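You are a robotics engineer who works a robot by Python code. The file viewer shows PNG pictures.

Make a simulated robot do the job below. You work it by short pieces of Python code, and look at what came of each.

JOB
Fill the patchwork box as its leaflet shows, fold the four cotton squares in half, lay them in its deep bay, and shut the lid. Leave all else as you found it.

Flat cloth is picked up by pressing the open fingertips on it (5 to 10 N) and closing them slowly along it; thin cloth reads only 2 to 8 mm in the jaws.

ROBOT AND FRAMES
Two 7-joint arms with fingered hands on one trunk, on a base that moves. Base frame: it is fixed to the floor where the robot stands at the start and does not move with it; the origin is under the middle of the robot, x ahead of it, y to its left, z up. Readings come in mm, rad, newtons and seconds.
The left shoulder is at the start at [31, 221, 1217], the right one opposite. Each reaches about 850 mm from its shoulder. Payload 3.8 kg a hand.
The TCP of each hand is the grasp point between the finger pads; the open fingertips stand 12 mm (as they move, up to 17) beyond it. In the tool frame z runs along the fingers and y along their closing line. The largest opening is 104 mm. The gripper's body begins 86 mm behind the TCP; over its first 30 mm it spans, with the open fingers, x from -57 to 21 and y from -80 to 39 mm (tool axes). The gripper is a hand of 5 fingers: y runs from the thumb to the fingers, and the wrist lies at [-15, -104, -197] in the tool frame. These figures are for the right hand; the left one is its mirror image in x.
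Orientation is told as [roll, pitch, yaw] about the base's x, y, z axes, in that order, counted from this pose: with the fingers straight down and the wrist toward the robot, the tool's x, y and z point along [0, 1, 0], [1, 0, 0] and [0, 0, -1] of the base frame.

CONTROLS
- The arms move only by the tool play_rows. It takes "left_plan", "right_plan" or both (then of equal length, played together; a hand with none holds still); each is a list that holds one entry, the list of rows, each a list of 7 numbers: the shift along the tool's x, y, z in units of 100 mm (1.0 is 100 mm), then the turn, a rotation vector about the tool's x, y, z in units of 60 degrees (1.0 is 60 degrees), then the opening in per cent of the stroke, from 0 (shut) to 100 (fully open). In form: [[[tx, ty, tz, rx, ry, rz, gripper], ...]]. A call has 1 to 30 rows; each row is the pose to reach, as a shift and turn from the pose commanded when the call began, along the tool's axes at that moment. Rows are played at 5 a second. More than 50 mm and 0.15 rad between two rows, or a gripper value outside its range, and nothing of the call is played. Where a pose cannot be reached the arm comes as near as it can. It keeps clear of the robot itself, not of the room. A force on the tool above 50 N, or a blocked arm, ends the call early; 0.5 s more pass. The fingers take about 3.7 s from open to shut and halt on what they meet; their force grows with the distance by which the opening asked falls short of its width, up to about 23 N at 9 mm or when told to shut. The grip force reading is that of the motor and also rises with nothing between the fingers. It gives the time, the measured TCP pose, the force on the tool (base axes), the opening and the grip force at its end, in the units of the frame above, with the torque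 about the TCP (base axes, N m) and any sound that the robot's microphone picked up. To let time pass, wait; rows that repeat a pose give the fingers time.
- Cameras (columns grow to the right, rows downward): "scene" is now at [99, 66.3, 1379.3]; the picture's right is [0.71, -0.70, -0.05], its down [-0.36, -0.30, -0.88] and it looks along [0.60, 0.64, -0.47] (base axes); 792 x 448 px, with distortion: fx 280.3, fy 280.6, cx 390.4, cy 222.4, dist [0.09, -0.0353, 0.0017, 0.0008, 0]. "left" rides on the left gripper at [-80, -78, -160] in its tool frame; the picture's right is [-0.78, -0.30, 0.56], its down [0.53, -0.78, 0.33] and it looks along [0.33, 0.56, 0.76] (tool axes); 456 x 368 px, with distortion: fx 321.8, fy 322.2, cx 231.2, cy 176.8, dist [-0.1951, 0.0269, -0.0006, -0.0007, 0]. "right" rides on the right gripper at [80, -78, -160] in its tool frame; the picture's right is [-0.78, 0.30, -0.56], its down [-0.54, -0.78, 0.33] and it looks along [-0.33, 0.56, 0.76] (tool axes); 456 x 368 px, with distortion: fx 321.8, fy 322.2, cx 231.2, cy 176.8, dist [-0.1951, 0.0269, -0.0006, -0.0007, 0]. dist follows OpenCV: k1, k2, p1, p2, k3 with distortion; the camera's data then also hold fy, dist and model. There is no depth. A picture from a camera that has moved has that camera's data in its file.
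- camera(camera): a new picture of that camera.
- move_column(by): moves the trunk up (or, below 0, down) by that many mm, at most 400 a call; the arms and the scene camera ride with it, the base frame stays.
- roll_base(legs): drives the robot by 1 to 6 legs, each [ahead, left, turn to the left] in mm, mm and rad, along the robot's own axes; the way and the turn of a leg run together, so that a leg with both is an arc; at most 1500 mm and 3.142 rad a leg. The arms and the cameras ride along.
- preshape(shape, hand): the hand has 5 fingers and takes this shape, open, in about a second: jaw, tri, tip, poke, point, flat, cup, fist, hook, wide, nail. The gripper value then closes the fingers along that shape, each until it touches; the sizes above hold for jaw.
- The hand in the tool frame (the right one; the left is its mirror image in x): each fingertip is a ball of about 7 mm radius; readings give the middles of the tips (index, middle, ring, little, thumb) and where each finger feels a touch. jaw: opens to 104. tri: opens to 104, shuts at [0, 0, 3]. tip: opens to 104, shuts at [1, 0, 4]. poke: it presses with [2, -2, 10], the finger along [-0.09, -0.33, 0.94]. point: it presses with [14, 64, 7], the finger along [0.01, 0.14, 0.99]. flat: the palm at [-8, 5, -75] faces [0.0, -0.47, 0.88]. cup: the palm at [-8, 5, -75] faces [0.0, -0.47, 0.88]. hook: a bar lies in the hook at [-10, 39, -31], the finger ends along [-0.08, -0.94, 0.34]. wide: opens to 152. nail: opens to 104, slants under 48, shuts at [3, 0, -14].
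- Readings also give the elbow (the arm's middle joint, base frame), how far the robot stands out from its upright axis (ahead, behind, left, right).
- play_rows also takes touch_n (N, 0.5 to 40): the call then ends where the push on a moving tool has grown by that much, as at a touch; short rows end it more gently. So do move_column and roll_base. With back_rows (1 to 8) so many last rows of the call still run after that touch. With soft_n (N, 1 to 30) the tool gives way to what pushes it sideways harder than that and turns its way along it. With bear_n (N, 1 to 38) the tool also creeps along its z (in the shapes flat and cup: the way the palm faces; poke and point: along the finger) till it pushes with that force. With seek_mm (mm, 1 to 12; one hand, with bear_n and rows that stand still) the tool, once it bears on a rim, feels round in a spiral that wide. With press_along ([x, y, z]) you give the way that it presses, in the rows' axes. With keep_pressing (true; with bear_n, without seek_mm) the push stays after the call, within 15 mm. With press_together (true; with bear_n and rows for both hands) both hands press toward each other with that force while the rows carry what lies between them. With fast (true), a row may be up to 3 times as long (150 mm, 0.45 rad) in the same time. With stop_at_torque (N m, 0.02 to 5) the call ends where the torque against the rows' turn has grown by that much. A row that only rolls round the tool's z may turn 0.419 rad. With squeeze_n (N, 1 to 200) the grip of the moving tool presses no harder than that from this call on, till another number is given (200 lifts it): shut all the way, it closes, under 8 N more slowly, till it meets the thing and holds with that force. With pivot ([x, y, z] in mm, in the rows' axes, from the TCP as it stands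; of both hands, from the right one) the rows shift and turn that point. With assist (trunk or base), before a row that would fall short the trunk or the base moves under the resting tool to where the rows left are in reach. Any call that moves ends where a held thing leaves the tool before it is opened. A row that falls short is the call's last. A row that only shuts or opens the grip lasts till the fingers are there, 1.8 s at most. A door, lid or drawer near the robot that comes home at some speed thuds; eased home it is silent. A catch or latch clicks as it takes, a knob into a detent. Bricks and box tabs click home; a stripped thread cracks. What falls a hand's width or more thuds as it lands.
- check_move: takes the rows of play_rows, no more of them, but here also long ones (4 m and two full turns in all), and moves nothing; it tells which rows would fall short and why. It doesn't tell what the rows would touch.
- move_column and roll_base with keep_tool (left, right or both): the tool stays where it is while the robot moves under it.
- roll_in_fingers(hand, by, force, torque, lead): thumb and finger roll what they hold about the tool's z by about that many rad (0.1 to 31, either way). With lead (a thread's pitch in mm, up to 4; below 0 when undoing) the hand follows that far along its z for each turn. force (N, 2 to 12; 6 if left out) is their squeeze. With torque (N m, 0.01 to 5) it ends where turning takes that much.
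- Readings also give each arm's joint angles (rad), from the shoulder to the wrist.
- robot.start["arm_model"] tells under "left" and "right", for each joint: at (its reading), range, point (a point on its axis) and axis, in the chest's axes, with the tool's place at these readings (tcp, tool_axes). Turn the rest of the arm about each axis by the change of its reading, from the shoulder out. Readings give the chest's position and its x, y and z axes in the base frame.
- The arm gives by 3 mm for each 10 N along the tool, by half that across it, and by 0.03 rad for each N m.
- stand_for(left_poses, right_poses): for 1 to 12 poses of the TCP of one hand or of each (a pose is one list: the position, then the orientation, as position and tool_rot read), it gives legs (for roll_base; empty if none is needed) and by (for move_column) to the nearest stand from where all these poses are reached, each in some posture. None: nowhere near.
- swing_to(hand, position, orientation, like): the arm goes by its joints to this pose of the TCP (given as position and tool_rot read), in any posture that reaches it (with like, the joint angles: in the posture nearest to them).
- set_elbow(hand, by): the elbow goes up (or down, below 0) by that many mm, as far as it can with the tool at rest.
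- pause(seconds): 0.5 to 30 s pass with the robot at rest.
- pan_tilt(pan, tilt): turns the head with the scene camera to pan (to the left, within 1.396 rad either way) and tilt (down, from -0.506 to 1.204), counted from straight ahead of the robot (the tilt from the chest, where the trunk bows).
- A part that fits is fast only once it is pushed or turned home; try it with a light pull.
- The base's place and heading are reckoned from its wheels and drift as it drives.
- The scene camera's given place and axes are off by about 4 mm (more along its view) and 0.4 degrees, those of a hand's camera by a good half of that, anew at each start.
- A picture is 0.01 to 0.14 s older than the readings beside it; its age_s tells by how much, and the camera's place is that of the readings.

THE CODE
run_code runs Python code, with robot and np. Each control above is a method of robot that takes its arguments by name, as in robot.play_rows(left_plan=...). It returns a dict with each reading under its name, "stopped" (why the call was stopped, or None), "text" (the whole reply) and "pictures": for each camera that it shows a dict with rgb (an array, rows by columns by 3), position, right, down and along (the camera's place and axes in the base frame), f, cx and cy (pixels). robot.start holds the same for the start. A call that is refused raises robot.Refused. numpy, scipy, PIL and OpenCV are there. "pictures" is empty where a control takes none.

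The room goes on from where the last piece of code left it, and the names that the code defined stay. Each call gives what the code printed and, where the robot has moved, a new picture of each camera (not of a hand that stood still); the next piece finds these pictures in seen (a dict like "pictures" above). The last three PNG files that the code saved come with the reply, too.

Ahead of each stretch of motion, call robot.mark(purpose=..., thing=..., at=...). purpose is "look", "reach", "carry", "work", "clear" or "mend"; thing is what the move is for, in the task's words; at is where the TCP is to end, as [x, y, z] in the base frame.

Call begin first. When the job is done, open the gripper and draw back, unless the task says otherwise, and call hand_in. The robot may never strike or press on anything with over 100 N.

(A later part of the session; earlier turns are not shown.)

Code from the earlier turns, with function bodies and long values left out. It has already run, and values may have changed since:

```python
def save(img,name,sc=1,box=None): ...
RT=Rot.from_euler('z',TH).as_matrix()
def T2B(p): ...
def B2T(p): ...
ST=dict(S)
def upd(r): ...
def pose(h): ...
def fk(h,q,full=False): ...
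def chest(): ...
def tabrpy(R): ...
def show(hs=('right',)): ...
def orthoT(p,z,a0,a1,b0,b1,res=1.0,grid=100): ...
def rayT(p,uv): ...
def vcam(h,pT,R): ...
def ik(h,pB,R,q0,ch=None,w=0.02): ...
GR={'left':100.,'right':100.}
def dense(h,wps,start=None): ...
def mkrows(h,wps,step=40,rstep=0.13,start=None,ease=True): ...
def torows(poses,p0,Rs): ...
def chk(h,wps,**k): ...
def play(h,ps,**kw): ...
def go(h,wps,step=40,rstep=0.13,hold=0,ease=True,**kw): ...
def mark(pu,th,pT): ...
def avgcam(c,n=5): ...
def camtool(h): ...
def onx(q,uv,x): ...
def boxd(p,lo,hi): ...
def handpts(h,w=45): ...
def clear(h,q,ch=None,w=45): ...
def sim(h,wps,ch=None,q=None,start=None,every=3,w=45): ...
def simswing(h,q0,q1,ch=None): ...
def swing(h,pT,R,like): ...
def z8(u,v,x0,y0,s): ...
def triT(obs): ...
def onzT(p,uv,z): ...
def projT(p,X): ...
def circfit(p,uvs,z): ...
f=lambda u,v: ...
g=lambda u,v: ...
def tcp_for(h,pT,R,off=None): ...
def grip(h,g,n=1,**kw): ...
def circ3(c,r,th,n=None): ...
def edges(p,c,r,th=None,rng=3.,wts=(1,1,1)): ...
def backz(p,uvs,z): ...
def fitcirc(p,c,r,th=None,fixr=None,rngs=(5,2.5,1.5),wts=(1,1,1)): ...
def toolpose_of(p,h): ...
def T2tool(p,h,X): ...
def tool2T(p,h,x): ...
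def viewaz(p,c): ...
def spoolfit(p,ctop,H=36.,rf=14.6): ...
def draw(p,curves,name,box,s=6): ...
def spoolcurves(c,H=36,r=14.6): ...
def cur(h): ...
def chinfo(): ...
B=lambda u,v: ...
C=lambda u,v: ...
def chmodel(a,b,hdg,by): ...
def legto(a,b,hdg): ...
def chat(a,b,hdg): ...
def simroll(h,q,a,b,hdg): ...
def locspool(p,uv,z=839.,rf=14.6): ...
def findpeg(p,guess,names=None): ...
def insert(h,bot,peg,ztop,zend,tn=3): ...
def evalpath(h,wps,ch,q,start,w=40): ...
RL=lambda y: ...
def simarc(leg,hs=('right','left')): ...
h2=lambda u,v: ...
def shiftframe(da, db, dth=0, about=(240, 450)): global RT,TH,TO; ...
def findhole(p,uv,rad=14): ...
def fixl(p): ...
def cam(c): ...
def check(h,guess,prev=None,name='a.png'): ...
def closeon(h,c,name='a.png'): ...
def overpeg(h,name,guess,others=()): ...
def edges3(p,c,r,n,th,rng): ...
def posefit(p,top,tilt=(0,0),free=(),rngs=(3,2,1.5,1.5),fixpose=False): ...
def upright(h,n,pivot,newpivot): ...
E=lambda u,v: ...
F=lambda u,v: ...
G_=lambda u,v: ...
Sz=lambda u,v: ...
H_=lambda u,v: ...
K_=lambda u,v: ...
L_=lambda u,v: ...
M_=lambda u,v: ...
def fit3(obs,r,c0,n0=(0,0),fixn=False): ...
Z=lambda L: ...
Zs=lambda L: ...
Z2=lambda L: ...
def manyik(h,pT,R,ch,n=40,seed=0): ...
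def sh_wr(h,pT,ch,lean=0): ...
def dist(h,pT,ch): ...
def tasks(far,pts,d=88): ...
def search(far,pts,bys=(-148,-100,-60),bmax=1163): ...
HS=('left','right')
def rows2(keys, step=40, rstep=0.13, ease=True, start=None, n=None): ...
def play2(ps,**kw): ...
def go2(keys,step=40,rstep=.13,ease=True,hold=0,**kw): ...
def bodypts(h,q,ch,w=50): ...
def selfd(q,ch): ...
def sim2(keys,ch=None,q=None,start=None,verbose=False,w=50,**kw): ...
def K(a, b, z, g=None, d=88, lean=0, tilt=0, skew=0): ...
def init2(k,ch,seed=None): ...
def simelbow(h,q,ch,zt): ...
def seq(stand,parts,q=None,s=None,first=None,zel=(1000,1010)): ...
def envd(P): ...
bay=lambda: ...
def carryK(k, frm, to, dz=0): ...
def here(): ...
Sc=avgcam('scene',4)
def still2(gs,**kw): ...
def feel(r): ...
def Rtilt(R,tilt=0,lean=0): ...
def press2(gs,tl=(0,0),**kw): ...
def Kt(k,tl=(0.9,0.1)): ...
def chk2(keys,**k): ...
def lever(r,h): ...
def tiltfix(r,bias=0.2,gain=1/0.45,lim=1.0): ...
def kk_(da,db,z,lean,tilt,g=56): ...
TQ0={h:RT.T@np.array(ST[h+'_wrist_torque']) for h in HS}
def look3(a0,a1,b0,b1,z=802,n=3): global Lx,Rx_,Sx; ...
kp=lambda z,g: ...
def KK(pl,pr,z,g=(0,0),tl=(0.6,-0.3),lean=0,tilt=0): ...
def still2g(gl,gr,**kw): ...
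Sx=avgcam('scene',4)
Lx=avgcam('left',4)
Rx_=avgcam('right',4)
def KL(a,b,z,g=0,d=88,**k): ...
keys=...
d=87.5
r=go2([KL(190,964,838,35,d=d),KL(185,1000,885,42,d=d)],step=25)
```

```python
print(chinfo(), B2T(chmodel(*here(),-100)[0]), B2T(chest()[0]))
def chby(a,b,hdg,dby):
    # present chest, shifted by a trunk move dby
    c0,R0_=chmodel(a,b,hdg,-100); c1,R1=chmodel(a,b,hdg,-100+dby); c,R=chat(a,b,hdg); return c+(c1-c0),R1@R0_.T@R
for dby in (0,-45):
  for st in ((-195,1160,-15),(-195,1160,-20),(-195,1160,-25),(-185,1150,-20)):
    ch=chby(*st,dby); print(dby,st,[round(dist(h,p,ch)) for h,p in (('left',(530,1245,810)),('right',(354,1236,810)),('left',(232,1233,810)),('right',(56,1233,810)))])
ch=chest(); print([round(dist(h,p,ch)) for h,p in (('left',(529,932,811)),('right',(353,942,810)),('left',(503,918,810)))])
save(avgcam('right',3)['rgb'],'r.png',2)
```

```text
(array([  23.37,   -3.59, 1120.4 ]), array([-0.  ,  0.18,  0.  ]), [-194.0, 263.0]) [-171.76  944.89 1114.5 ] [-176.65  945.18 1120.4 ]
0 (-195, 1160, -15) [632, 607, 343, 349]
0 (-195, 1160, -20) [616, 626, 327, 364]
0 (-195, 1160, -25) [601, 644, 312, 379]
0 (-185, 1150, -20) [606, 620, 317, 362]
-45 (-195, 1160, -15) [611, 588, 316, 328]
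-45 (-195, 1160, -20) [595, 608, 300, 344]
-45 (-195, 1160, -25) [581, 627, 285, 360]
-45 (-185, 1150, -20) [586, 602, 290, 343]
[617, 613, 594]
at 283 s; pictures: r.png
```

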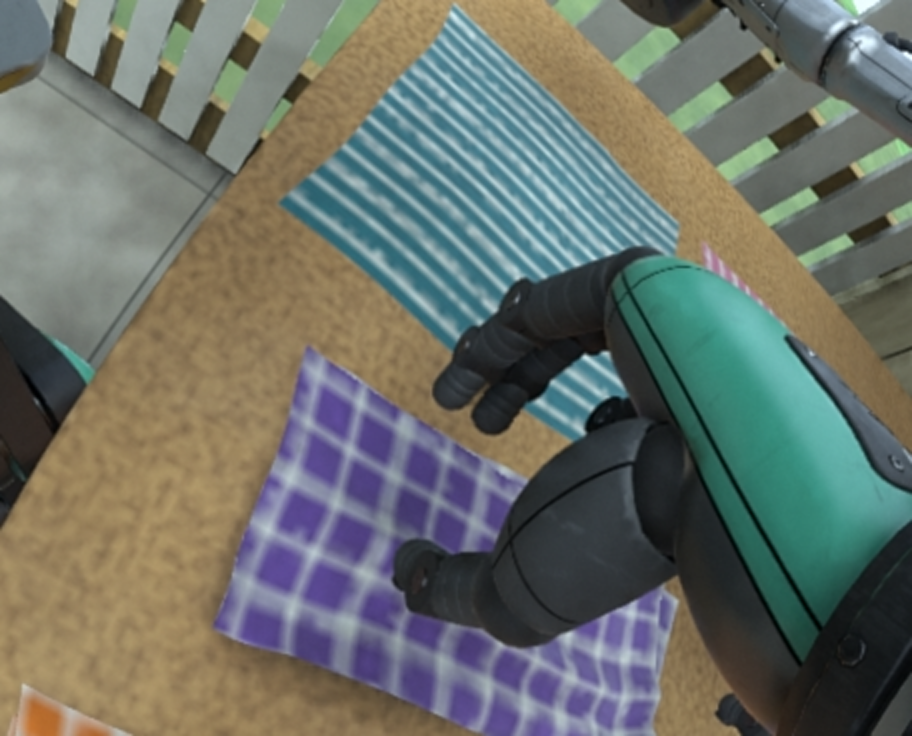

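```python
p=avgcam('right',2)
for uv in ((235,172),(95,85),(160,132)): print([onzT(p,(uv[0]/2,uv[1]/2),z).round() for z in (0,50,100)])
S2=(-192,1158,-18)
def after_column(q,dby,st=None):
    st0=here(); ch0=chest(); ch=chby(*st0,dby); out={}
    for h in HS:
        t,R=fk(h,q[h]); out[h]=ik(h,ch0[1]@t+ch0[0]+[0,0,dby*1.05],ch0[1]@R,q[h],ch)[0]
    return out
qn={h:np.array(ST[h+'_joint angles']) for h in HS}
def startof(q,ch,g=42):
    s={}
    for h in HS:
        t,R=fk(h,q[h]); s[h]=(ch[1]@t+ch[0],ch[1]@R,g)
    return s
for zel in (None,1000):
    q=after_column(qn,-45); ch=chby(*S2,-45)
    if zel: q['left']=simelbow('left',q['left'],ch,zel)
    s=startof(q,ch); print({h:B2T(s[h][0]).round() for h in HS},[clear(h,q[h],ch) for h in HS])
    for nm,keys in (('pink',[KL(442,1240,850,42),KL(442,1240,811),KL(430,1240,945),KL(420,1230,918),KL(420,1116,819),KL(420,1130,880)]),
      ('teal',[KL(144,1233,860),KL(144,1233,811),KL(150,1235,945),KL(155,1228,918),KL(155,1114,819),KL(160,1130,880)]),
      ('pink2',[KL(420,1100,850),KL(420,1100,811),KL(400,1100,950),KL(190,1050,1020)])):
        print(nm); q,s=sim2(keys,ch,q,s)
```

```text
[array([-110., 1744.,    0.]), array([-104., 1705.,   50.]), array([ -98., 1665.,  100.])]
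[array([-430., 1724.,    0.]), array([-409., 1686.,   50.]), array([-387., 1648.,  100.])]
[array([-271., 1720.,    0.]), array([-257., 1682.,   50.]), array([-244., 1644.,  100.])]
{'left': array([ 273., 1237.,  838.]), 'right': array([  98., 1224.,  839.])} [((17, 'fence'), (27, 'table', 0)), ((135, 'box'), (28, 'table', 0))]
pink
   left {'e': 0, 'arm': (24, 'fence'), 'hand': (999,), 'q4': [0.76, 2.13], 'q6': 1.76, 'dq': 0.35, 'el': [231.0, 1358.0, 984.0]} [1.42, 0.41, -0.55, 0.91, 1.3, -1.59, -1.0]
   right {'e': 0, 'arm': (101, 'box'), 'hand': (999,), 'q4': [0.75, 2.0], 'q6': 1.25, 'dq': 0.29, 'el': [89.0, 821.0, 1060.0]} [1.79, 0.13, -1.5, 1.21, 2.02, -1.19, -0.9]
   self [73 75 -3] rows 18
teal
   left {'e': 0, 'arm': (8, 'fence'), 'hand': (999,), 'q4': [1.08, 2.34], 'q6': 1.63, 'dq': 0.25, 'el': [145.0, 1492.0, 905.0]} [0.83, 0.82, -0.43, 2.22, 1.41, -1.52, -0.28]
   right {'e': 0, 'arm': (121, 'box'), 'hand': (999,), 'q4': [1.32, 2.38], 'q6': 1.15, 'dq': 0.18, 'el': [9.0, 706.0, 1102.0]} [1.97, 0.61, -1.66, 2.36, 1.79, -0.84, -0.2]
   self [ 81  85 -23] rows 20
pink2
   left {'e': 0, 'arm': (35, 'table'), 'hand': (999,), 'q4': [0.84, 2.14], 'q6': 1.77, 'dq': 0.27, 'el': [227.0, 1369.0, 974.0]} [1.37, 0.45, -0.56, 1.86, 1.42, -1.77, -0.11]
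   right {'e': 0, 'arm': (105, 'box'), 'hand': (999,), 'q4': [1.23, 2.29], 'q6': 1.26, 'dq': 0.2, 'el': [-46.0, 672.0, 1130.0]} [2.08, 0.81, -1.34, 2.18, 2.26, -1.22, -0.47]
   self [81 73 47] rows 19
{'left': array([ 273., 1237.,  838.]), 'right': array([  98., 1224.,  839.])} [((-21, 'fence'), (27, 'table', 0)), ((135, 'box'), (28, 'table', 0))]
pink
   left {'e': 0, 'arm': (-9, 'fence'), 'hand': (999,), 'q4': [0.76, 2.13], 'q6': 1.72, 'dq': 0.35, 'el': [233.0, 1366.0, 992.0]} [1.45, 0.46, -0.66, 0.91, 1.4, -1.55, -0.99]
   right {'e': 0, 'arm': (101, 'box'), 'hand': (999,), 'q4': [0.75, 2.0], 'q6': 1.25, 'dq': 0.29, 'el': [89.0, 821.0, 1060.0]} [1.79, 0.13, -1.5, 1.21, 2.02, -1.19, -0.9]
   self [78 78 -3] rows 18
teal
   left {'e': 0, 'arm': (-30, 'fence'), 'hand': (999,), 'q4': [1.08, 2.34], 'q6': 1.56, 'dq': 0.35, 'el': [140.0, 1514.0, 1204.0]} [-0.37, 2.22, 0.55, 2.22, 2.3, -0.54, -0.59]
   right {'e': 0, 'arm': (121, 'box'), 'hand': (999,), 'q4': [1.32, 2.38], 'q6': 1.15, 'dq': 0.18, 'el': [9.0, 706.0, 1102.0]} [1.97, 0.61, -1.66, 2.36, 1.79, -0.84, -0.2]
   self [ 81  89 -23] rows 20
pink2
   left {'e': 19, 'arm': (70, 'fence'), 'hand': (999,), 'q4': [1.0, 2.14], 'q6': 1.23, 'dq': 0.23, 'el': [191.0, 1467.0, 1173.0]} [-0.79, 2.32, 1.38, 1.86, 2.15, -1.03, -0.27]
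   right {'e': 0, 'arm': (105, 'box'), 'hand': (999,), 'q4': [1.23, 2.29], 'q6': 1.26, 'dq': 0.2, 'el': [-46.0, 672.0, 1130.0]} [2.08, 0.81, -1.34, 2.18, 2.26, -1.22, -0.47]
   self [79 91 47] rows 19
at 283 s; pictures: none, as the robot has not moved
```

```python
mark('reach','cotton square (pink)',[442,1240,850])
upd(robot.roll_base(legs=[legto(*S2)]))
upd(robot.move_column(by=-45))
show(HS); print(ST['stands out'])
Sd=avgcam('scene',4); Ld=avgcam('left',3); Rd=avgcam('right',3)
save(np.hstack([orthoT(p_,802,-20,620,1040,1440,0.8,50) for p_ in (Sd,Rd,Ld)]),'o.png')
```

```text
stopped: None | t 285.8 | base (array([-191.97, 1158.63]), np.float64(-17.8)) | chest [-154.44 1146.72 1071.1 ] | travel [-150.0, 307.0]
left [ 271.3  1242.16  841.2 ] ypr [-85.51  -0.69   0.4 ] w 42.3 gf 0.1 F [0.08 0.18 0.1 ] elbow [  67.74 1579.29  929.1 ] q [0.305, 1.086, 0.037, 2.234, 1.573, -1.372, -0.543]
right [  97.26 1227.82  840.4 ] ypr [94.23 -0.29 -0.11] w 42.6 gf 0.1 F [ 0.59 -0.14  0.4 ] elbow [ 63.27 808.9  957.  ] q [1.433, 0.209, -1.377, 2.082, 1.389, -1.199, -0.168]
[480.0, 370.0, 560.0, 320.0]
at 286 s; pictures: scene, right, left, o.png
```

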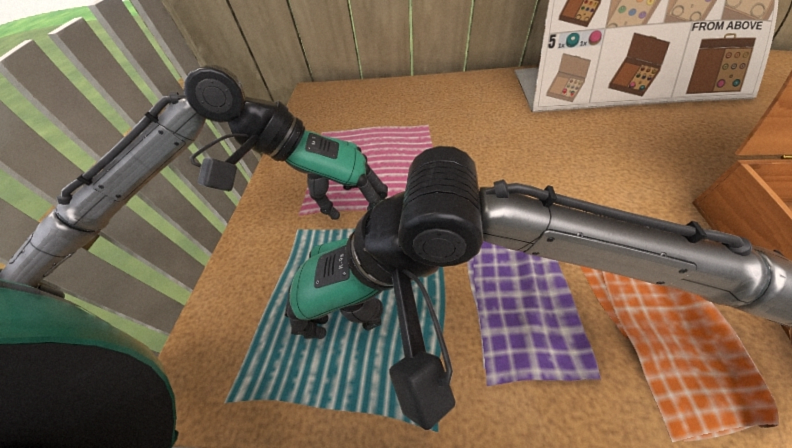

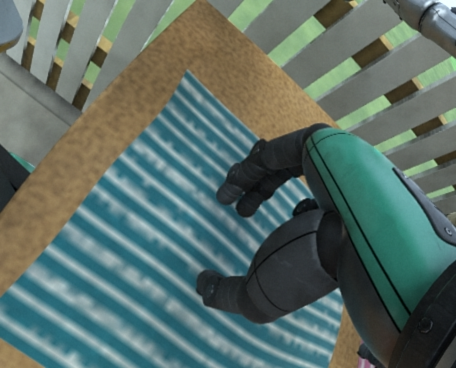

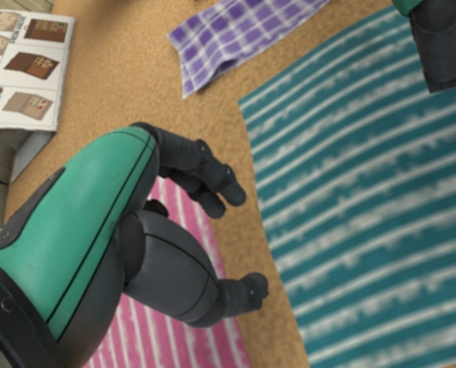

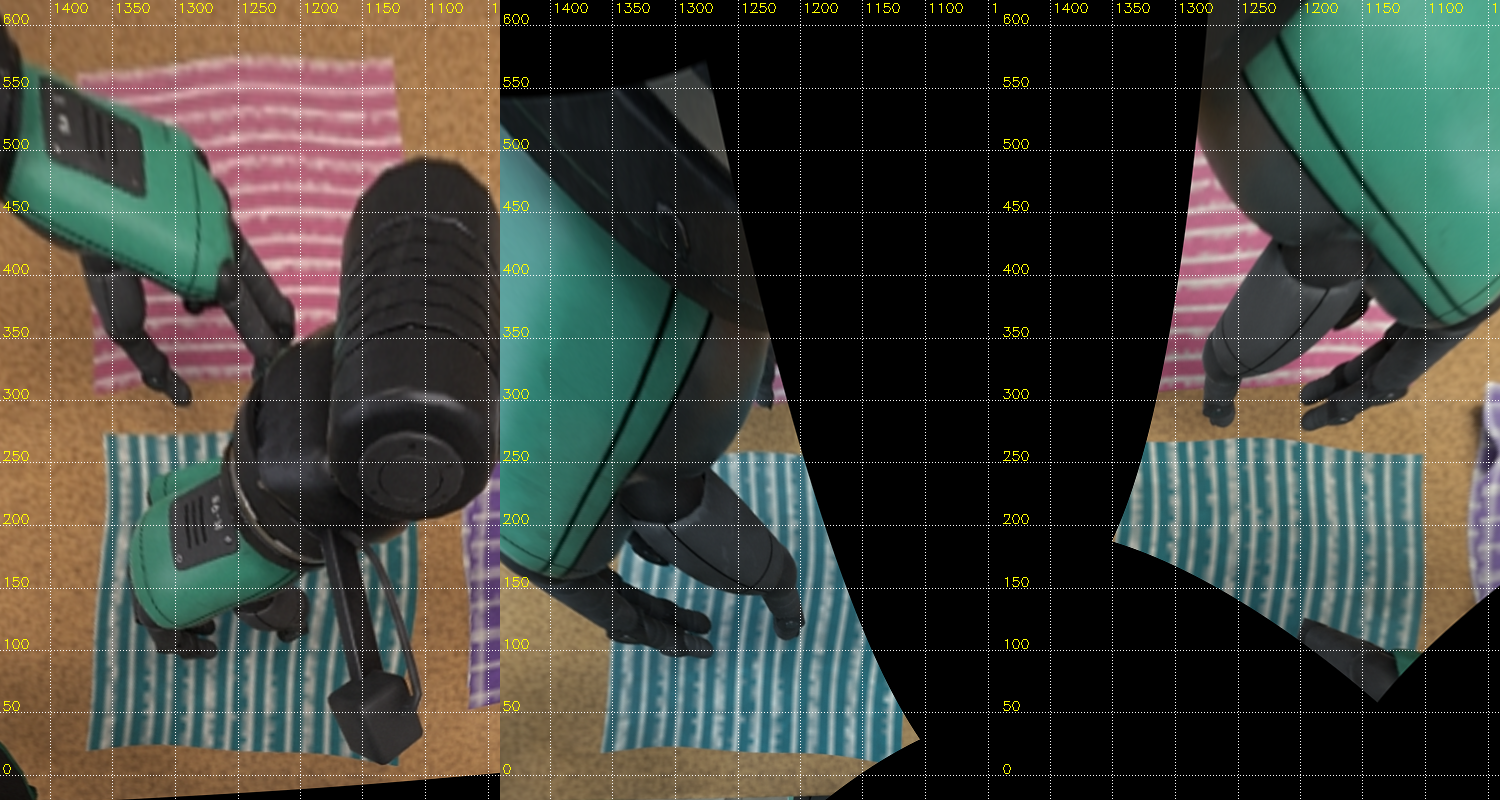

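```python
kp=[KK((400,1243),(225,1232),856,42),KK((528,1245),(354,1236),842,42)]
q,s=sim2(kp); chk2(kp+[KK((528,1245),(354,1236),809,42)])
ch=chest()
for nm,keys in (('pink',[KK((528,1245),(354,1236),811),KL(430,1240,945),KL(420,1230,918),KL(420,1116,819),KL(420,1130,880)]),
      ('teal',[KL(144,1233,860),KL(144,1233,811),KL(150,1235,945),KL(155,1228,918),KL(155,1114,819),KL(160,1130,880)])):
    print(nm); q,s=sim2(keys,ch,q,s)
```

```text
left {'e': 0, 'arm': (6, 'fence'), 'hand': (999,), 'q4': [0.87, 2.16], 'q6': 1.6, 'dq': 0.26, 'el': [221.0, 1418.0, 974.0]} [1.36, 0.6, -0.53, 0.87, 1.38, -1.59, -1.16]
   right {'e': 0, 'arm': (46, 'box'), 'hand': (999,), 'q4': [0.76, 2.01], 'q6': 1.31, 'dq': 0.27, 'el': [102.0, 948.0, 1013.0]} [1.6, -0.3, -1.22, 0.76, 1.66, -1.31, -0.99]
   self [80 97 -3] rows 8
9 every row is in reach
left fingertips at the last pose, as now bent (base frame): [[396.0, 1342.0, 804.0], [411.0, 1348.0, 804.0], [410.0, 1389.0, 862.0], [420.0, 1395.0, 869.0], [378.0, 1398.0, 804.0]]
right fingertips at the last pose, as now bent (base frame): [[213.0, 1316.0, 805.0], [228.0, 1323.0, 805.0], [259.0, 1298.0, 865.0], [270.0, 1302.0, 871.0], [246.0, 1268.0, 806.0]]
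pink
   left {'e': 0, 'arm': (92, 'table'), 'hand': (999,), 'q4': [0.86, 0.99], 'q6': 1.76, 'dq': 0.1, 'el': [233.0, 1364.0, 985.0]} [1.44, 0.43, -0.6, 0.92, 1.33, -1.58, -0.99]
   right {'e': 0, 'arm': (68, 'box'), 'hand': (999,), 'q4': [0.74, 1.22], 'q6': 1.39, 'dq': 0.14, 'el': [87.0, 836.0, 1004.0]} [1.58, 0.09, -1.17, 1.22, 1.69, -1.39, -0.84]
   self [76 76 -3] rows 12
teal
   left {'e': 0, 'arm': (-9, 'fence'), 'hand': (999,), 'q4': [1.09, 2.34], 'q6': 1.6, 'dq': 0.25, 'el': [152.0, 1502.0, 916.0]} [0.89, 0.86, -0.49, 2.22, 1.43, -1.48, -0.26]
   right {'e': 0, 'arm': (4, 'box'), 'hand': (999,), 'q4': [1.33, 2.39], 'q6': 1.37, 'dq': 0.18, 'el': [8.0, 721.0, 976.0]} [1.44, 0.57, -1.22, 2.36, 1.55, -1.25, -0.16]
   self [ 81  86 -24] rows 20
at 286 s; pictures: scene
```

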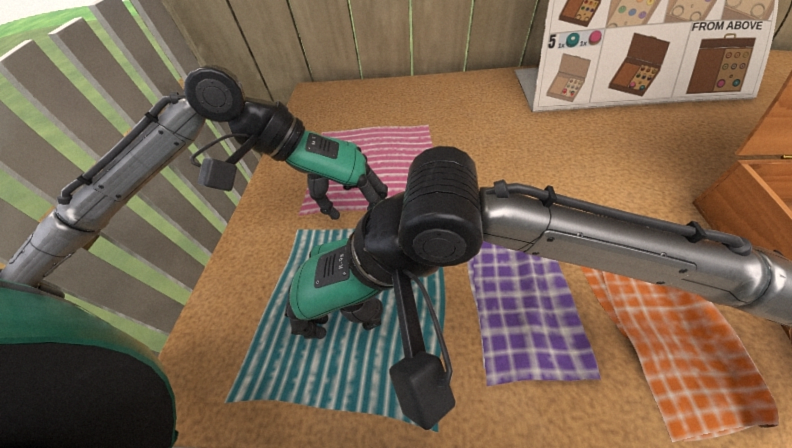

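```python
save(np.hstack([Sc['rgb'][0:340,0:240],Sd['rgb'][0:340,0:240]]),'f.png',3)
```

```text
at 286 s; pictures: f.png
```

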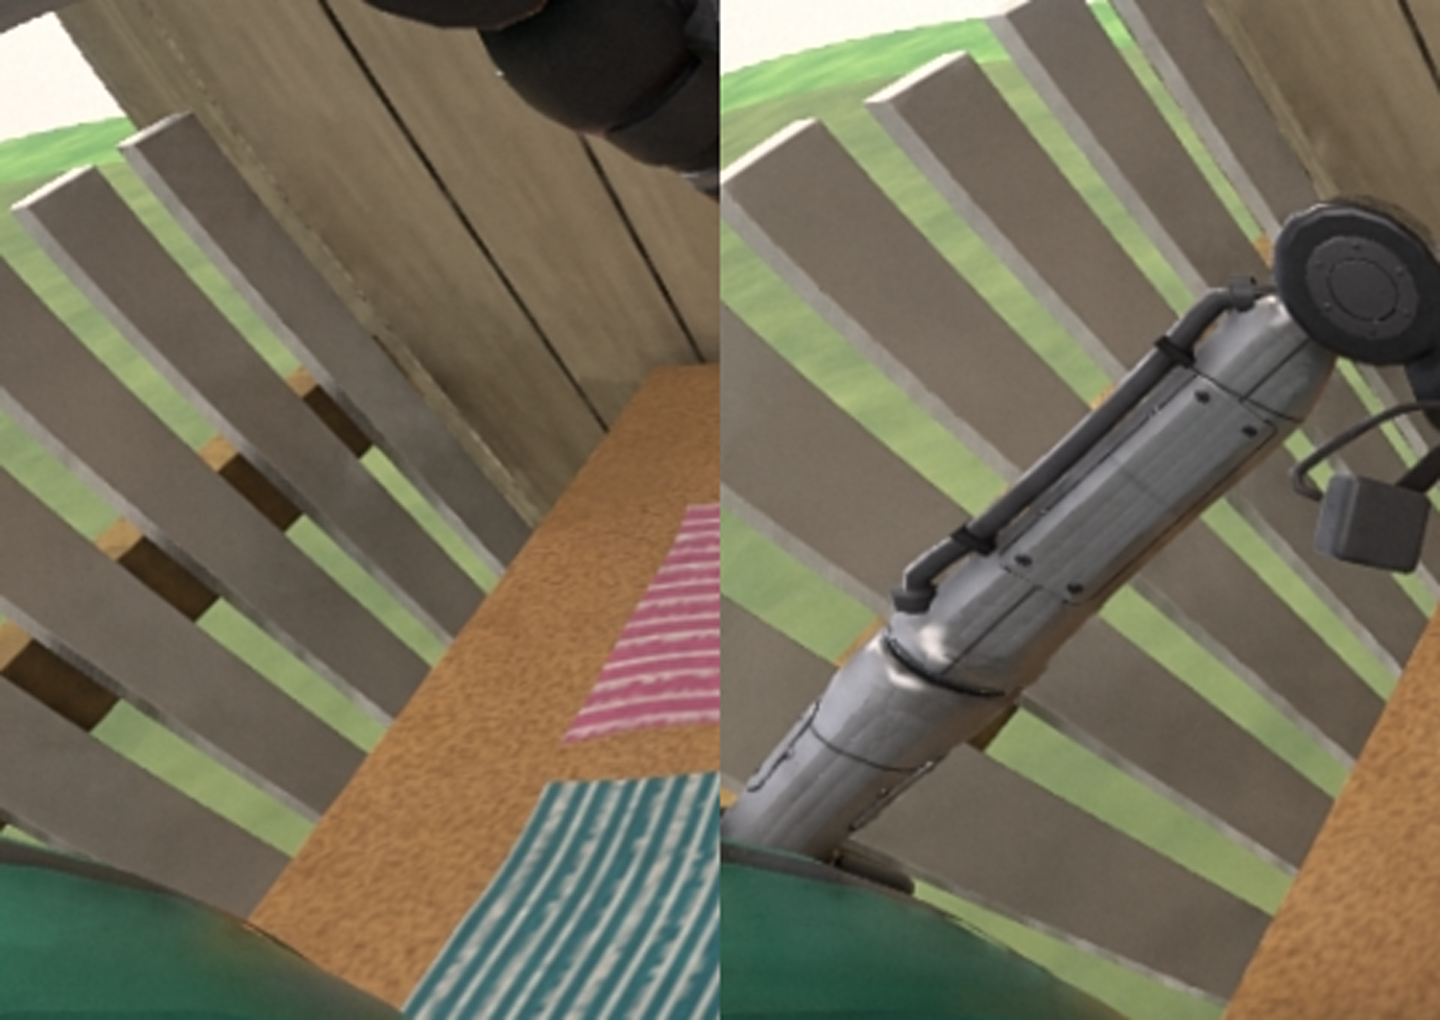

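```python
print(triT([(Sc,z8(30,207,0,0,3)),(Sd,z8(283,15,0,0,3))]))
print(triT([(Sc,z8(303,395,0,0,3)),(Sd,z8(545,255,0,0,3))]))
for b in (1650,1700,1750):
    out=[]
    for p_,uv in ((Sc,(133,150)),(Sc,(30,207)),(Sd,(283,15)),(Sd,(165,100)),(Sd,(248,55)),(Sd,(95,120))):
        o,d=rayT(p_,z8(*uv,0,0,3)); out.append((o+d*(b-o[1])/d[1]).round().tolist())
    print(out)
```

```text
(array([ 638.16, 1780.63, 1047.47]), [1.4, 1.4])
(array([ 696.93, 1764.09,  853.95]), [4.8, 4.8])
[[625.0, 1650.0, 1075.0], [535.0, 1650.0, 1076.0], [507.0, 1650.0, 1076.0], [416.0, 1650.0, 1070.0], [472.0, 1650.0, 1070.0], [380.0, 1650.0, 1077.0]]
[[671.0, 1700.0, 1064.0], [575.0, 1700.0, 1064.0], [557.0, 1700.0, 1066.0], [457.0, 1700.0, 1059.0], [519.0, 1700.0, 1058.0], [418.0, 1700.0, 1066.0]]
[[717.0, 1750.0, 1052.0], [614.0, 1750.0, 1053.0], [607.0, 1750.0, 1055.0], [499.0, 1750.0, 1048.0], [565.0, 1750.0, 1047.0], [456.0, 1750.0, 1056.0]]
at 286 s; pictures: none, as the robot has not moved
```

```python
_envd=envd
def envd(P):
    o=_envd(P); o['fence']=o['fence']+80; return o
mark('reach','cotton square (pink)',[441,1240,842])
go2(kp); show(HS)
Sx=avgcam('scene',3); Lx=avgcam('left',3); Rx_=avgcam('right',3)
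save(np.hstack([orthoT(p_,802,280,600,1090,1400,0.6,50) for p_ in (Sx,Rx_,Lx)]),'o.png')
```

```text
stopped: None | t 287.8 | base (array([-191.97, 1158.63]), np.float64(-17.9)) | chest [-153.57 1146.46 1071.1 ] | travel [-150.0, 307.0]
left [ 528.87 1245.48  841.3 ] ypr [-86.88  -0.8   -0.29] w 42.4 gf 0.1 F [0.21 0.24 0.  ] elbow [ 222.32 1416.23  973.2 ] q [1.354, 0.597, -0.517, 0.864, 1.377, -1.597, -1.164]
right [ 354.92 1236.21  842.2 ] ypr [92.91 -0.52  0.23] w 42.6 gf 0.1 F [ 0.55 -0.23  0.5 ] elbow [ 106.48  941.67 1034.1 ] q [1.703, -0.272, -1.438, 0.754, 1.92, -1.222, -1.009]
at 288 s; pictures: scene, right, left, o.png
```

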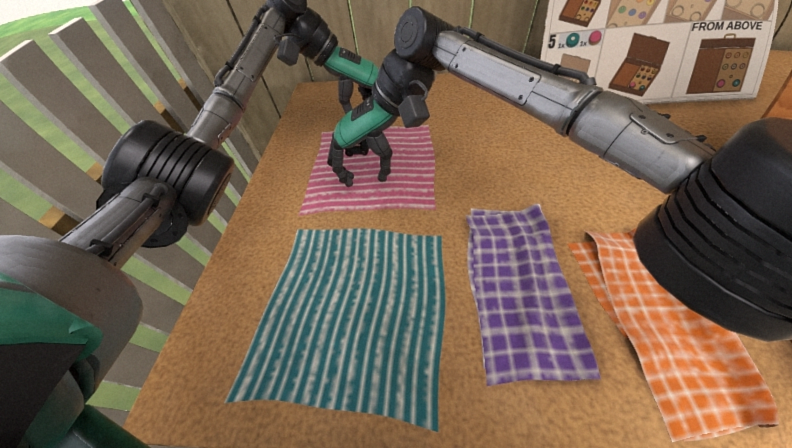

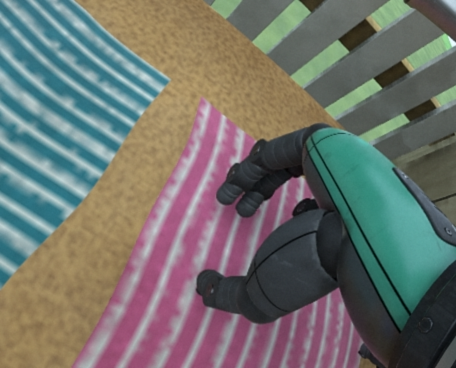

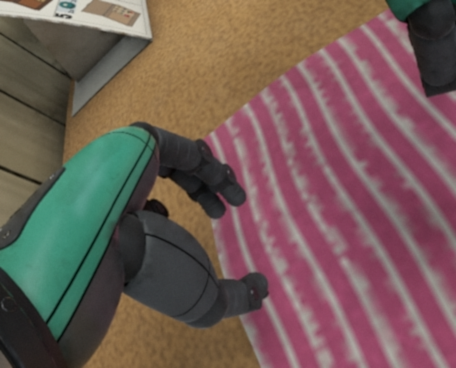

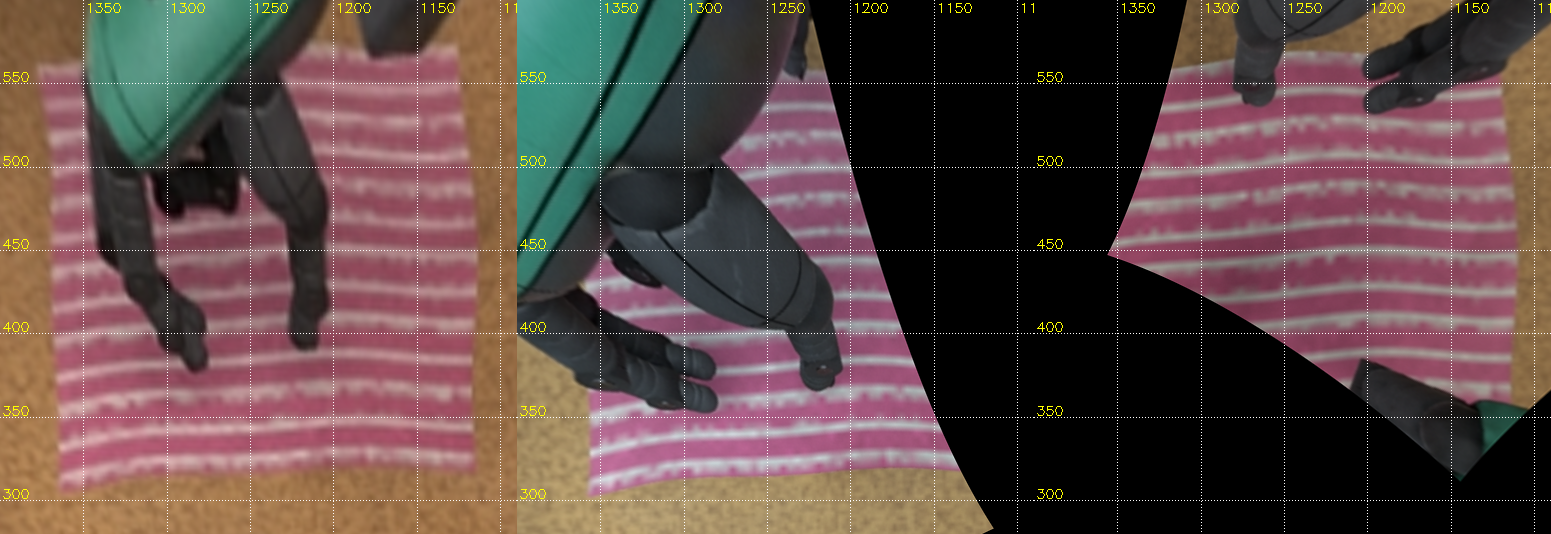

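```python
def pinch(pl,pr,g,name,tl=(0.35,0.1),zpre=None,f=7,bias=0.15):
    global TQ0
    TQ0={h:RT.T@np.array(ST[h+'_wrist_torque']) for h in HS}
    c=(np.array(pl)+np.array(pr))/2
    mark('reach',name,[c[0],c[1],811])
    z0=cur('left')[0][2]
    go2([KK(pl,pr,max(826,z0-12),g,tl),KK(pl,pr,zpre or 814.5,g,tl)],step=14)
    gl,gr=(g,g) if np.isscalar(g) else g
    r=still2g([gl]*3,[gr]*3,bear_n=f); feel(r); t=tiltfix(r,bias=bias,gain=1/0.35)
    if max(map(abs,t))>0.3:
        pl_={}
        for h,x,gg in zip(HS,t,(gl,gr)):
            p,R=pose(h); pl_[h+'_plan']=[torows([(p,Rtilt(R,x),gg)]*2,p,R)]
        r=upd(robot.play_rows(**pl_,bear_n=f)); feel(r); tiltfix(r,bias=bias)
    mark('work',name,[c[0],c[1],811])
    r=still2([0,0],bear_n=f); show(HS); feel(r)
    return r
r=pinch((532,1239.5),(351,1234),44,'cotton square (pink)')
look3(280,600,1090,1400)
```

```text
left touch [] tq [ 0.22  0.03 -0.01] tips [[-7.5, 28.9, 4.2], [9.1, 30.0, 3.4], [1.6, -31.3, 2.5]]
  right touch [[13.0, 31.0, 12.0], None, None, None, None] tq [0.13 0.13 0.05] tips [[7.5, 28.9, 3.9], [-8.0, 29.0, 4.5], [-0.8, -30.9, 2.7]]
   left lever 40 of 29 F 6.9 w 44.5 -> tilt -0.69
   right lever 26 of 29 F 5.6 w 44.7 -> tilt -0.48
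  left touch [] tq [0.02 0.05 0.02] tips [[-9.4, 29.7, 5.0], [9.1, 30.0, 3.4], [-0.2, -31.1, 2.6]]
  right touch [] tq [-0.11  0.08  0.02] tips [[9.0, 29.3, 4.3], [-7.9, 30.0, 4.0], [-0.7, -29.4, 2.9]]
   left lever 11 of 29 F 6.9 w 44.9 -> tilt -0.10
   right lever -13 of 30 F 6.9 w 45.9 -> tilt 0.13
stopped: None | t 296.7 | base (array([-191.88, 1158.59]), np.float64(-17.8)) | chest [-155.12 1146.14 1071.2 ] | travel [-150.0, 307.0]
left [ 531.24 1239.8   809.  ] ypr [-88.2   -0.11   0.69] w 0.0 gf 22.8 F [1.56 0.86 7.7 ] elbow [ 220.94 1408.13  965.  ] q [1.328, 0.564, -0.527, 0.813, 1.353, -1.548, -1.236]
right [ 349.15 1234.64  809.8 ] ypr [91.88 -0.17 -0.29] w 0.0 gf 23.0 F [-0.97 -1.76  6.9 ] elbow [ 103.89  932.99 1015.8 ] q [1.639, -0.239, -1.461, 0.815, 1.868, -1.161, -0.988]
  left touch [] tq [-0.14  0.09  0.  ] tips [[-8.0, 16.5, 2.6], [10.2, -8.8, -1.6], [-1.8, 8.0, 0.0]]
  right touch [] tq [0.01 0.12 0.04] tips [[7.6, 2.5, 3.2], [-10.4, -10.1, -1.6], [-0.2, 2.9, 0.4]]
at 297 s; pictures: scene, right, left, o.png, h.png
```

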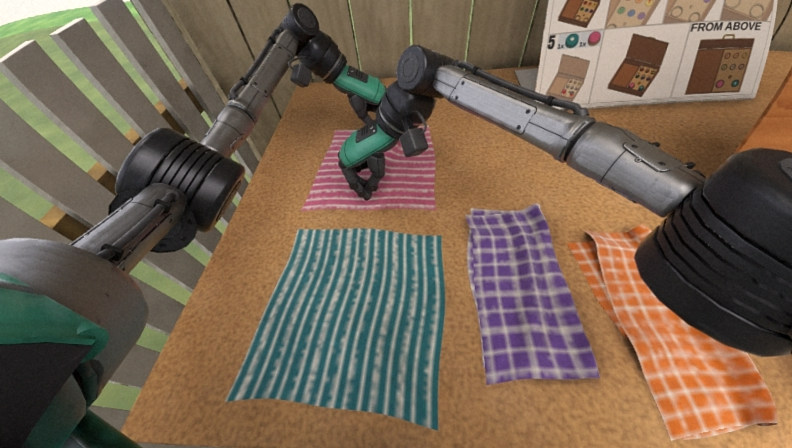

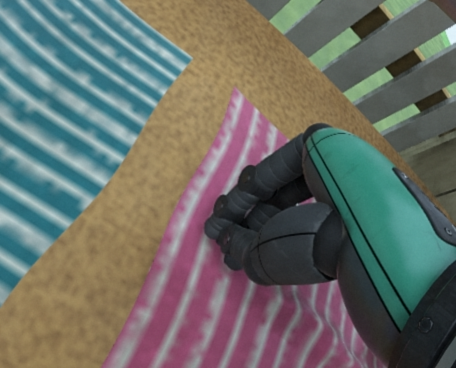

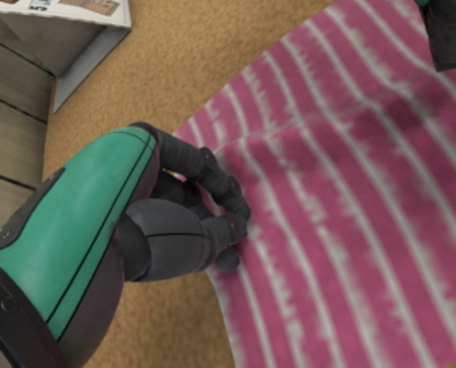

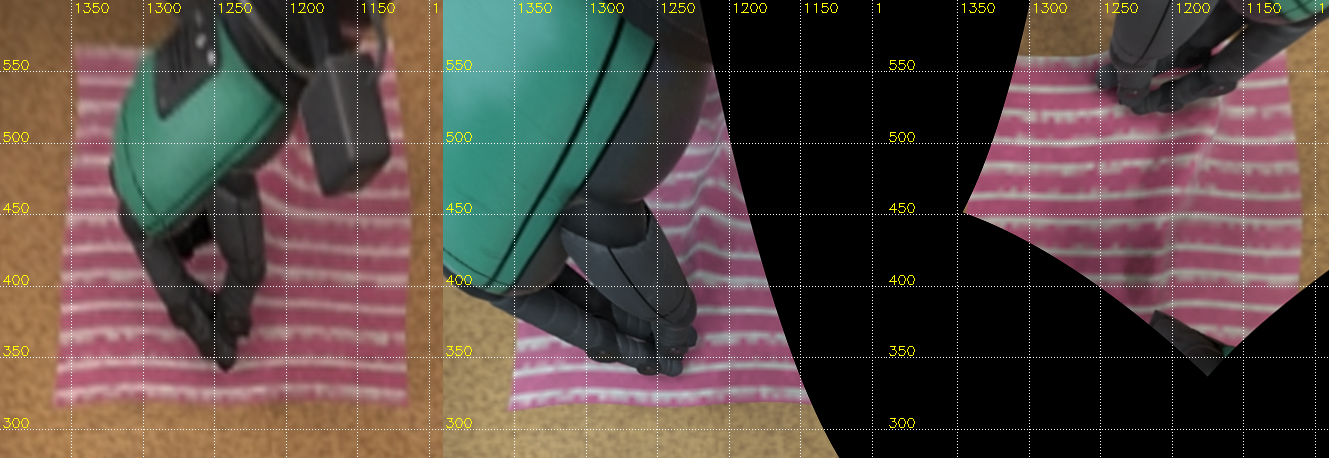

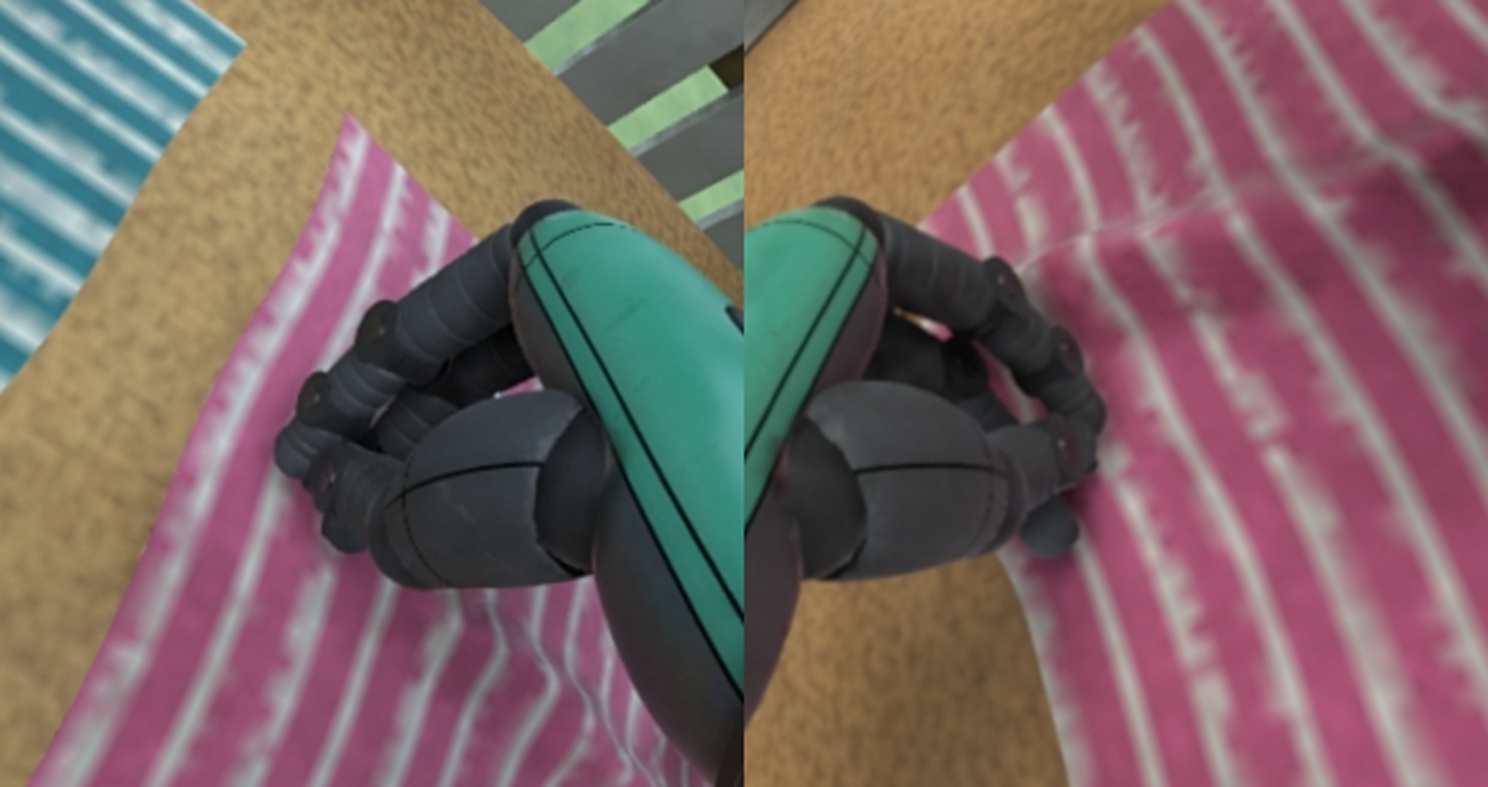

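```python
mark('mend','cotton square (pink)',[532,1266,810])
p,R=cur('left')
r=go('left',[(p+[0,28,0],R,0)],step=7,bear_n=5)
go2([KK((532,1262),(351,1234),832,25,(0.1,-0.1)),KK((532,1241),(351,1234),836,60,(0.1,-0.1))],step=8)
still2([90]); show(HS)
look3(280,600,1090,1400)
```

```text
stopped: None | t 301.7 | base (array([-191.88, 1158.59]), np.float64(-17.8)) | chest [-153.39 1146.38 1071.  ] | travel [-150.0, 307.0]
left [ 533.08 1244.13  831.3 ] ypr [-87.63   0.4   -0.23] w 94.4 gf 0.1 F [0.35 0.07 0.  ] elbow [ 225.11 1407.45  975.1 ] q [1.37, 0.567, -0.52, 0.812, 1.342, -1.595, -1.201]
right [ 353.08 1234.17  832.1 ] ypr [92.11 -0.23  0.23] w 94.2 gf 0.0 F [ 0.5 -0.1  0.4] elbow [ 105.98  935.36 1031.  ] q [1.696, -0.25, -1.47, 0.792, 1.927, -1.19, -0.988]
at 302 s; pictures: scene, right, left, o.png, h.png
```

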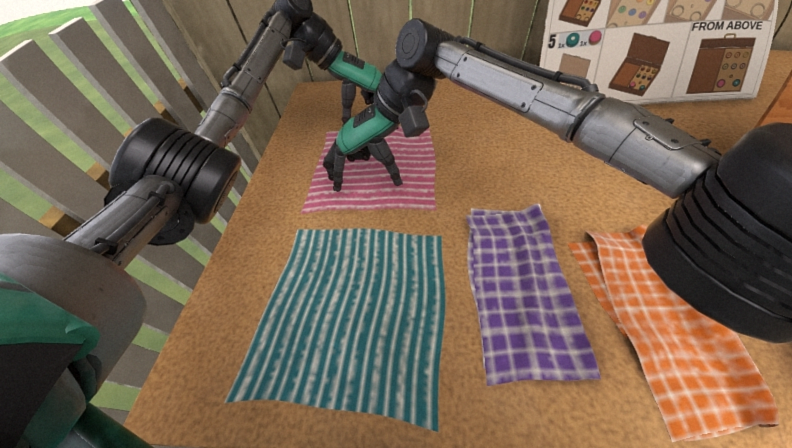

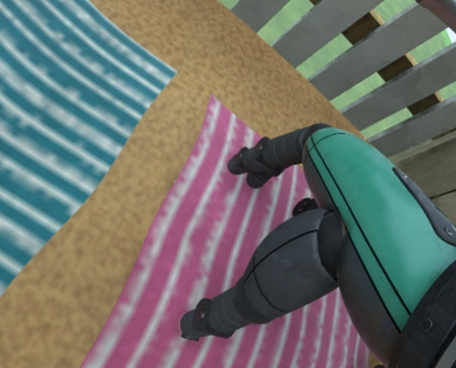

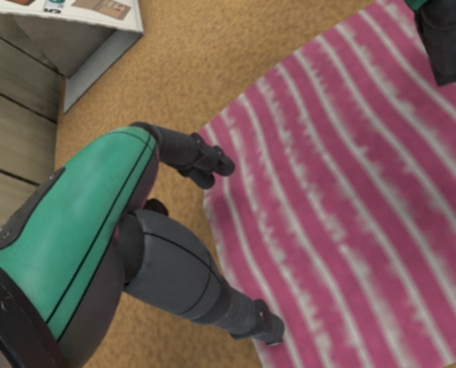

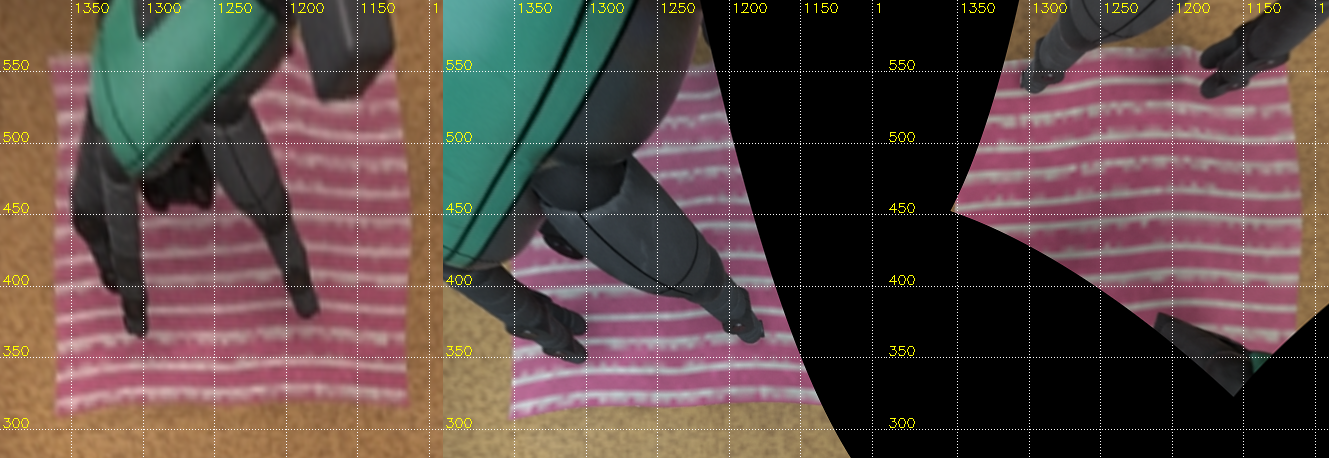

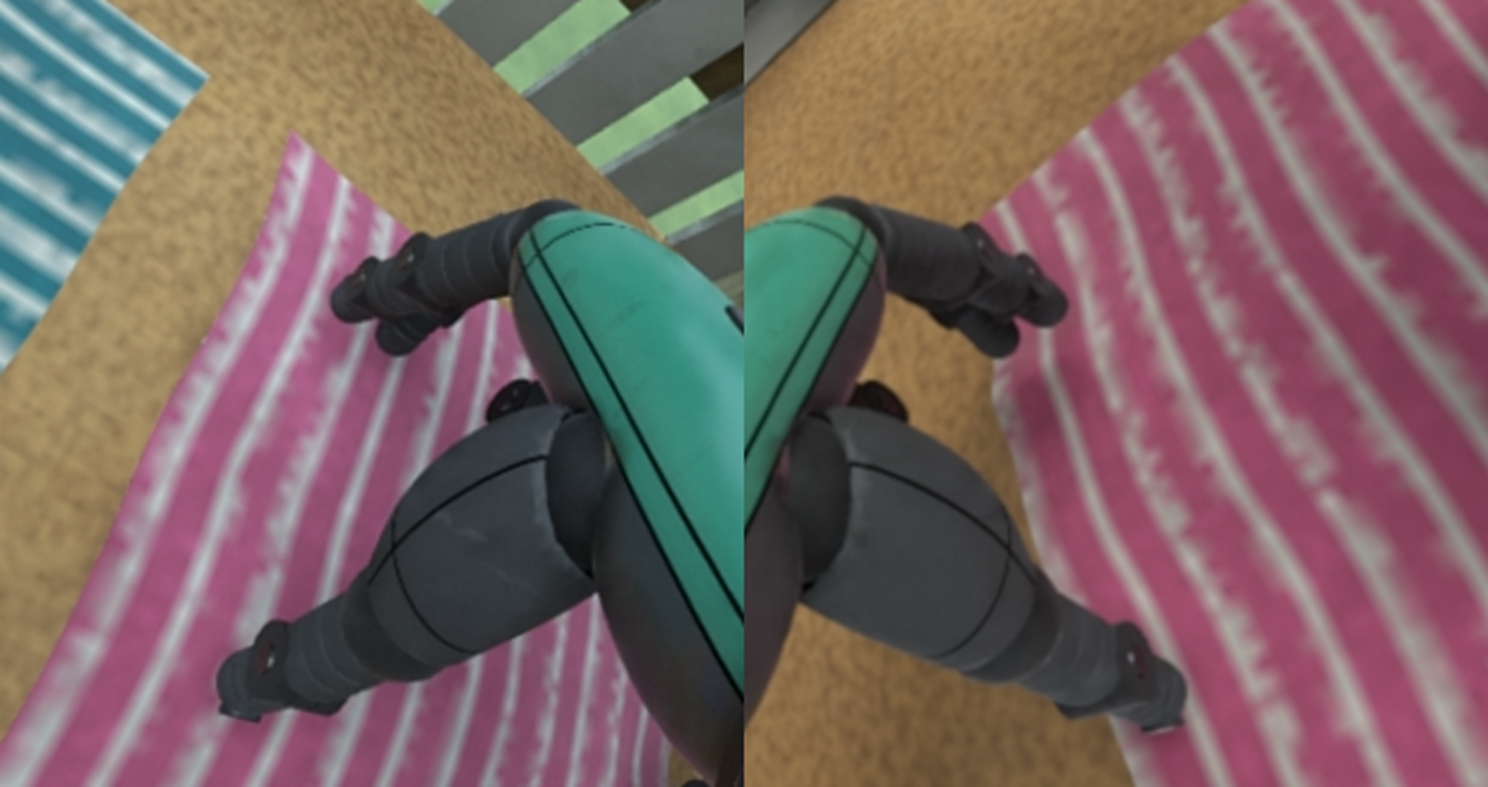

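```python
def seed(pl,pr,name,tl=(0.0,-0.2),g0=90,g1=74,n=4,gend=42,zend=836,f=8):
    global TQ0
    TQ0={h:RT.T@np.array(ST[h+'_wrist_torque']) for h in HS}
    c=(np.array(pl)+np.array(pr))/2
    mark('work',name,[c[0],c[1],811])
    z0=cur('left')[0][2]
    go2([KK(pl,pr,max(824,z0-10),g0,tl),KK(pl,pr,814,g0,tl)],step=14)
    r=still2([g0]*3,bear_n=f); feel(r); t=tiltfix(r,bias=0.1,gain=1/0.6)
    if max(map(abs,t))>0.4:
        r=press2([g0]*2,t,bear_n=f); feel(r); tiltfix(r,bias=0.1,gain=1/0.6)
    rows=[[0,0,0.001*(i+1),0,0,0,float(g1)] for i in range(n)]+[[0,0,-0.12,0,0,0,float(g1)],[0,0,-(zend-809)/100,0,0,0,float(g1)]]
    r=upd(robot.play_rows(left_plan=[rows],right_plan=[rows])); 
    for h in HS: GR[h]=g1
    show(HS); return r
r=seed((532,1236),(351,1232),'cotton square (pink)')
look3(280,600,1090,1400)
```

```text
left touch [] tq [-0.06 -0.01  0.01] tips [[-8.9, 53.8, 3.9], [8.6, 51.9, 4.4], [1.4, -55.8, 2.2]]
  right touch [] tq [ 0.05  0.02 -0.02] tips [[8.3, 54.1, 4.5], [-8.7, 52.7, 4.0], [-1.0, -54.8, 2.0]]
   left lever -4 of 54 F 8.7 w 93.4 -> tilt 0.14
   right lever 9 of 54 F 6.9 w 93.8 -> tilt -0.17
stopped: stopped in row 6 (right hand): the held thing left the tool; the commanded pose is now the measured one | t 306.4 | base (array([-191.97, 1158.63]), np.float64(-17.8)) | chest [-153.03 1146.45 1070.8 ] | travel [-149.0, 307.0]
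left [ 531.17 1236.57  831.9 ] ypr [-88.89   0.    -0.23] w 70.4 gf 0.1 F [-0.12 -0.28  0.1 ] elbow [ 226.04 1402.49  974.7 ] q [1.375, 0.55, -0.513, 0.803, 1.337, -1.604, -1.213]
right [ 350.26 1231.89  833.  ] ypr [91.36 -0.11 -0.11] w 76.0 gf 0.1 F [0.35 0.07 0.3 ] elbow [ 106.58  926.53 1029.  ] q [1.688, -0.218, -1.457, 0.852, 1.894, -1.18, -0.948]
at 306 s; pictures: scene, right, left, o.png, h.png
```

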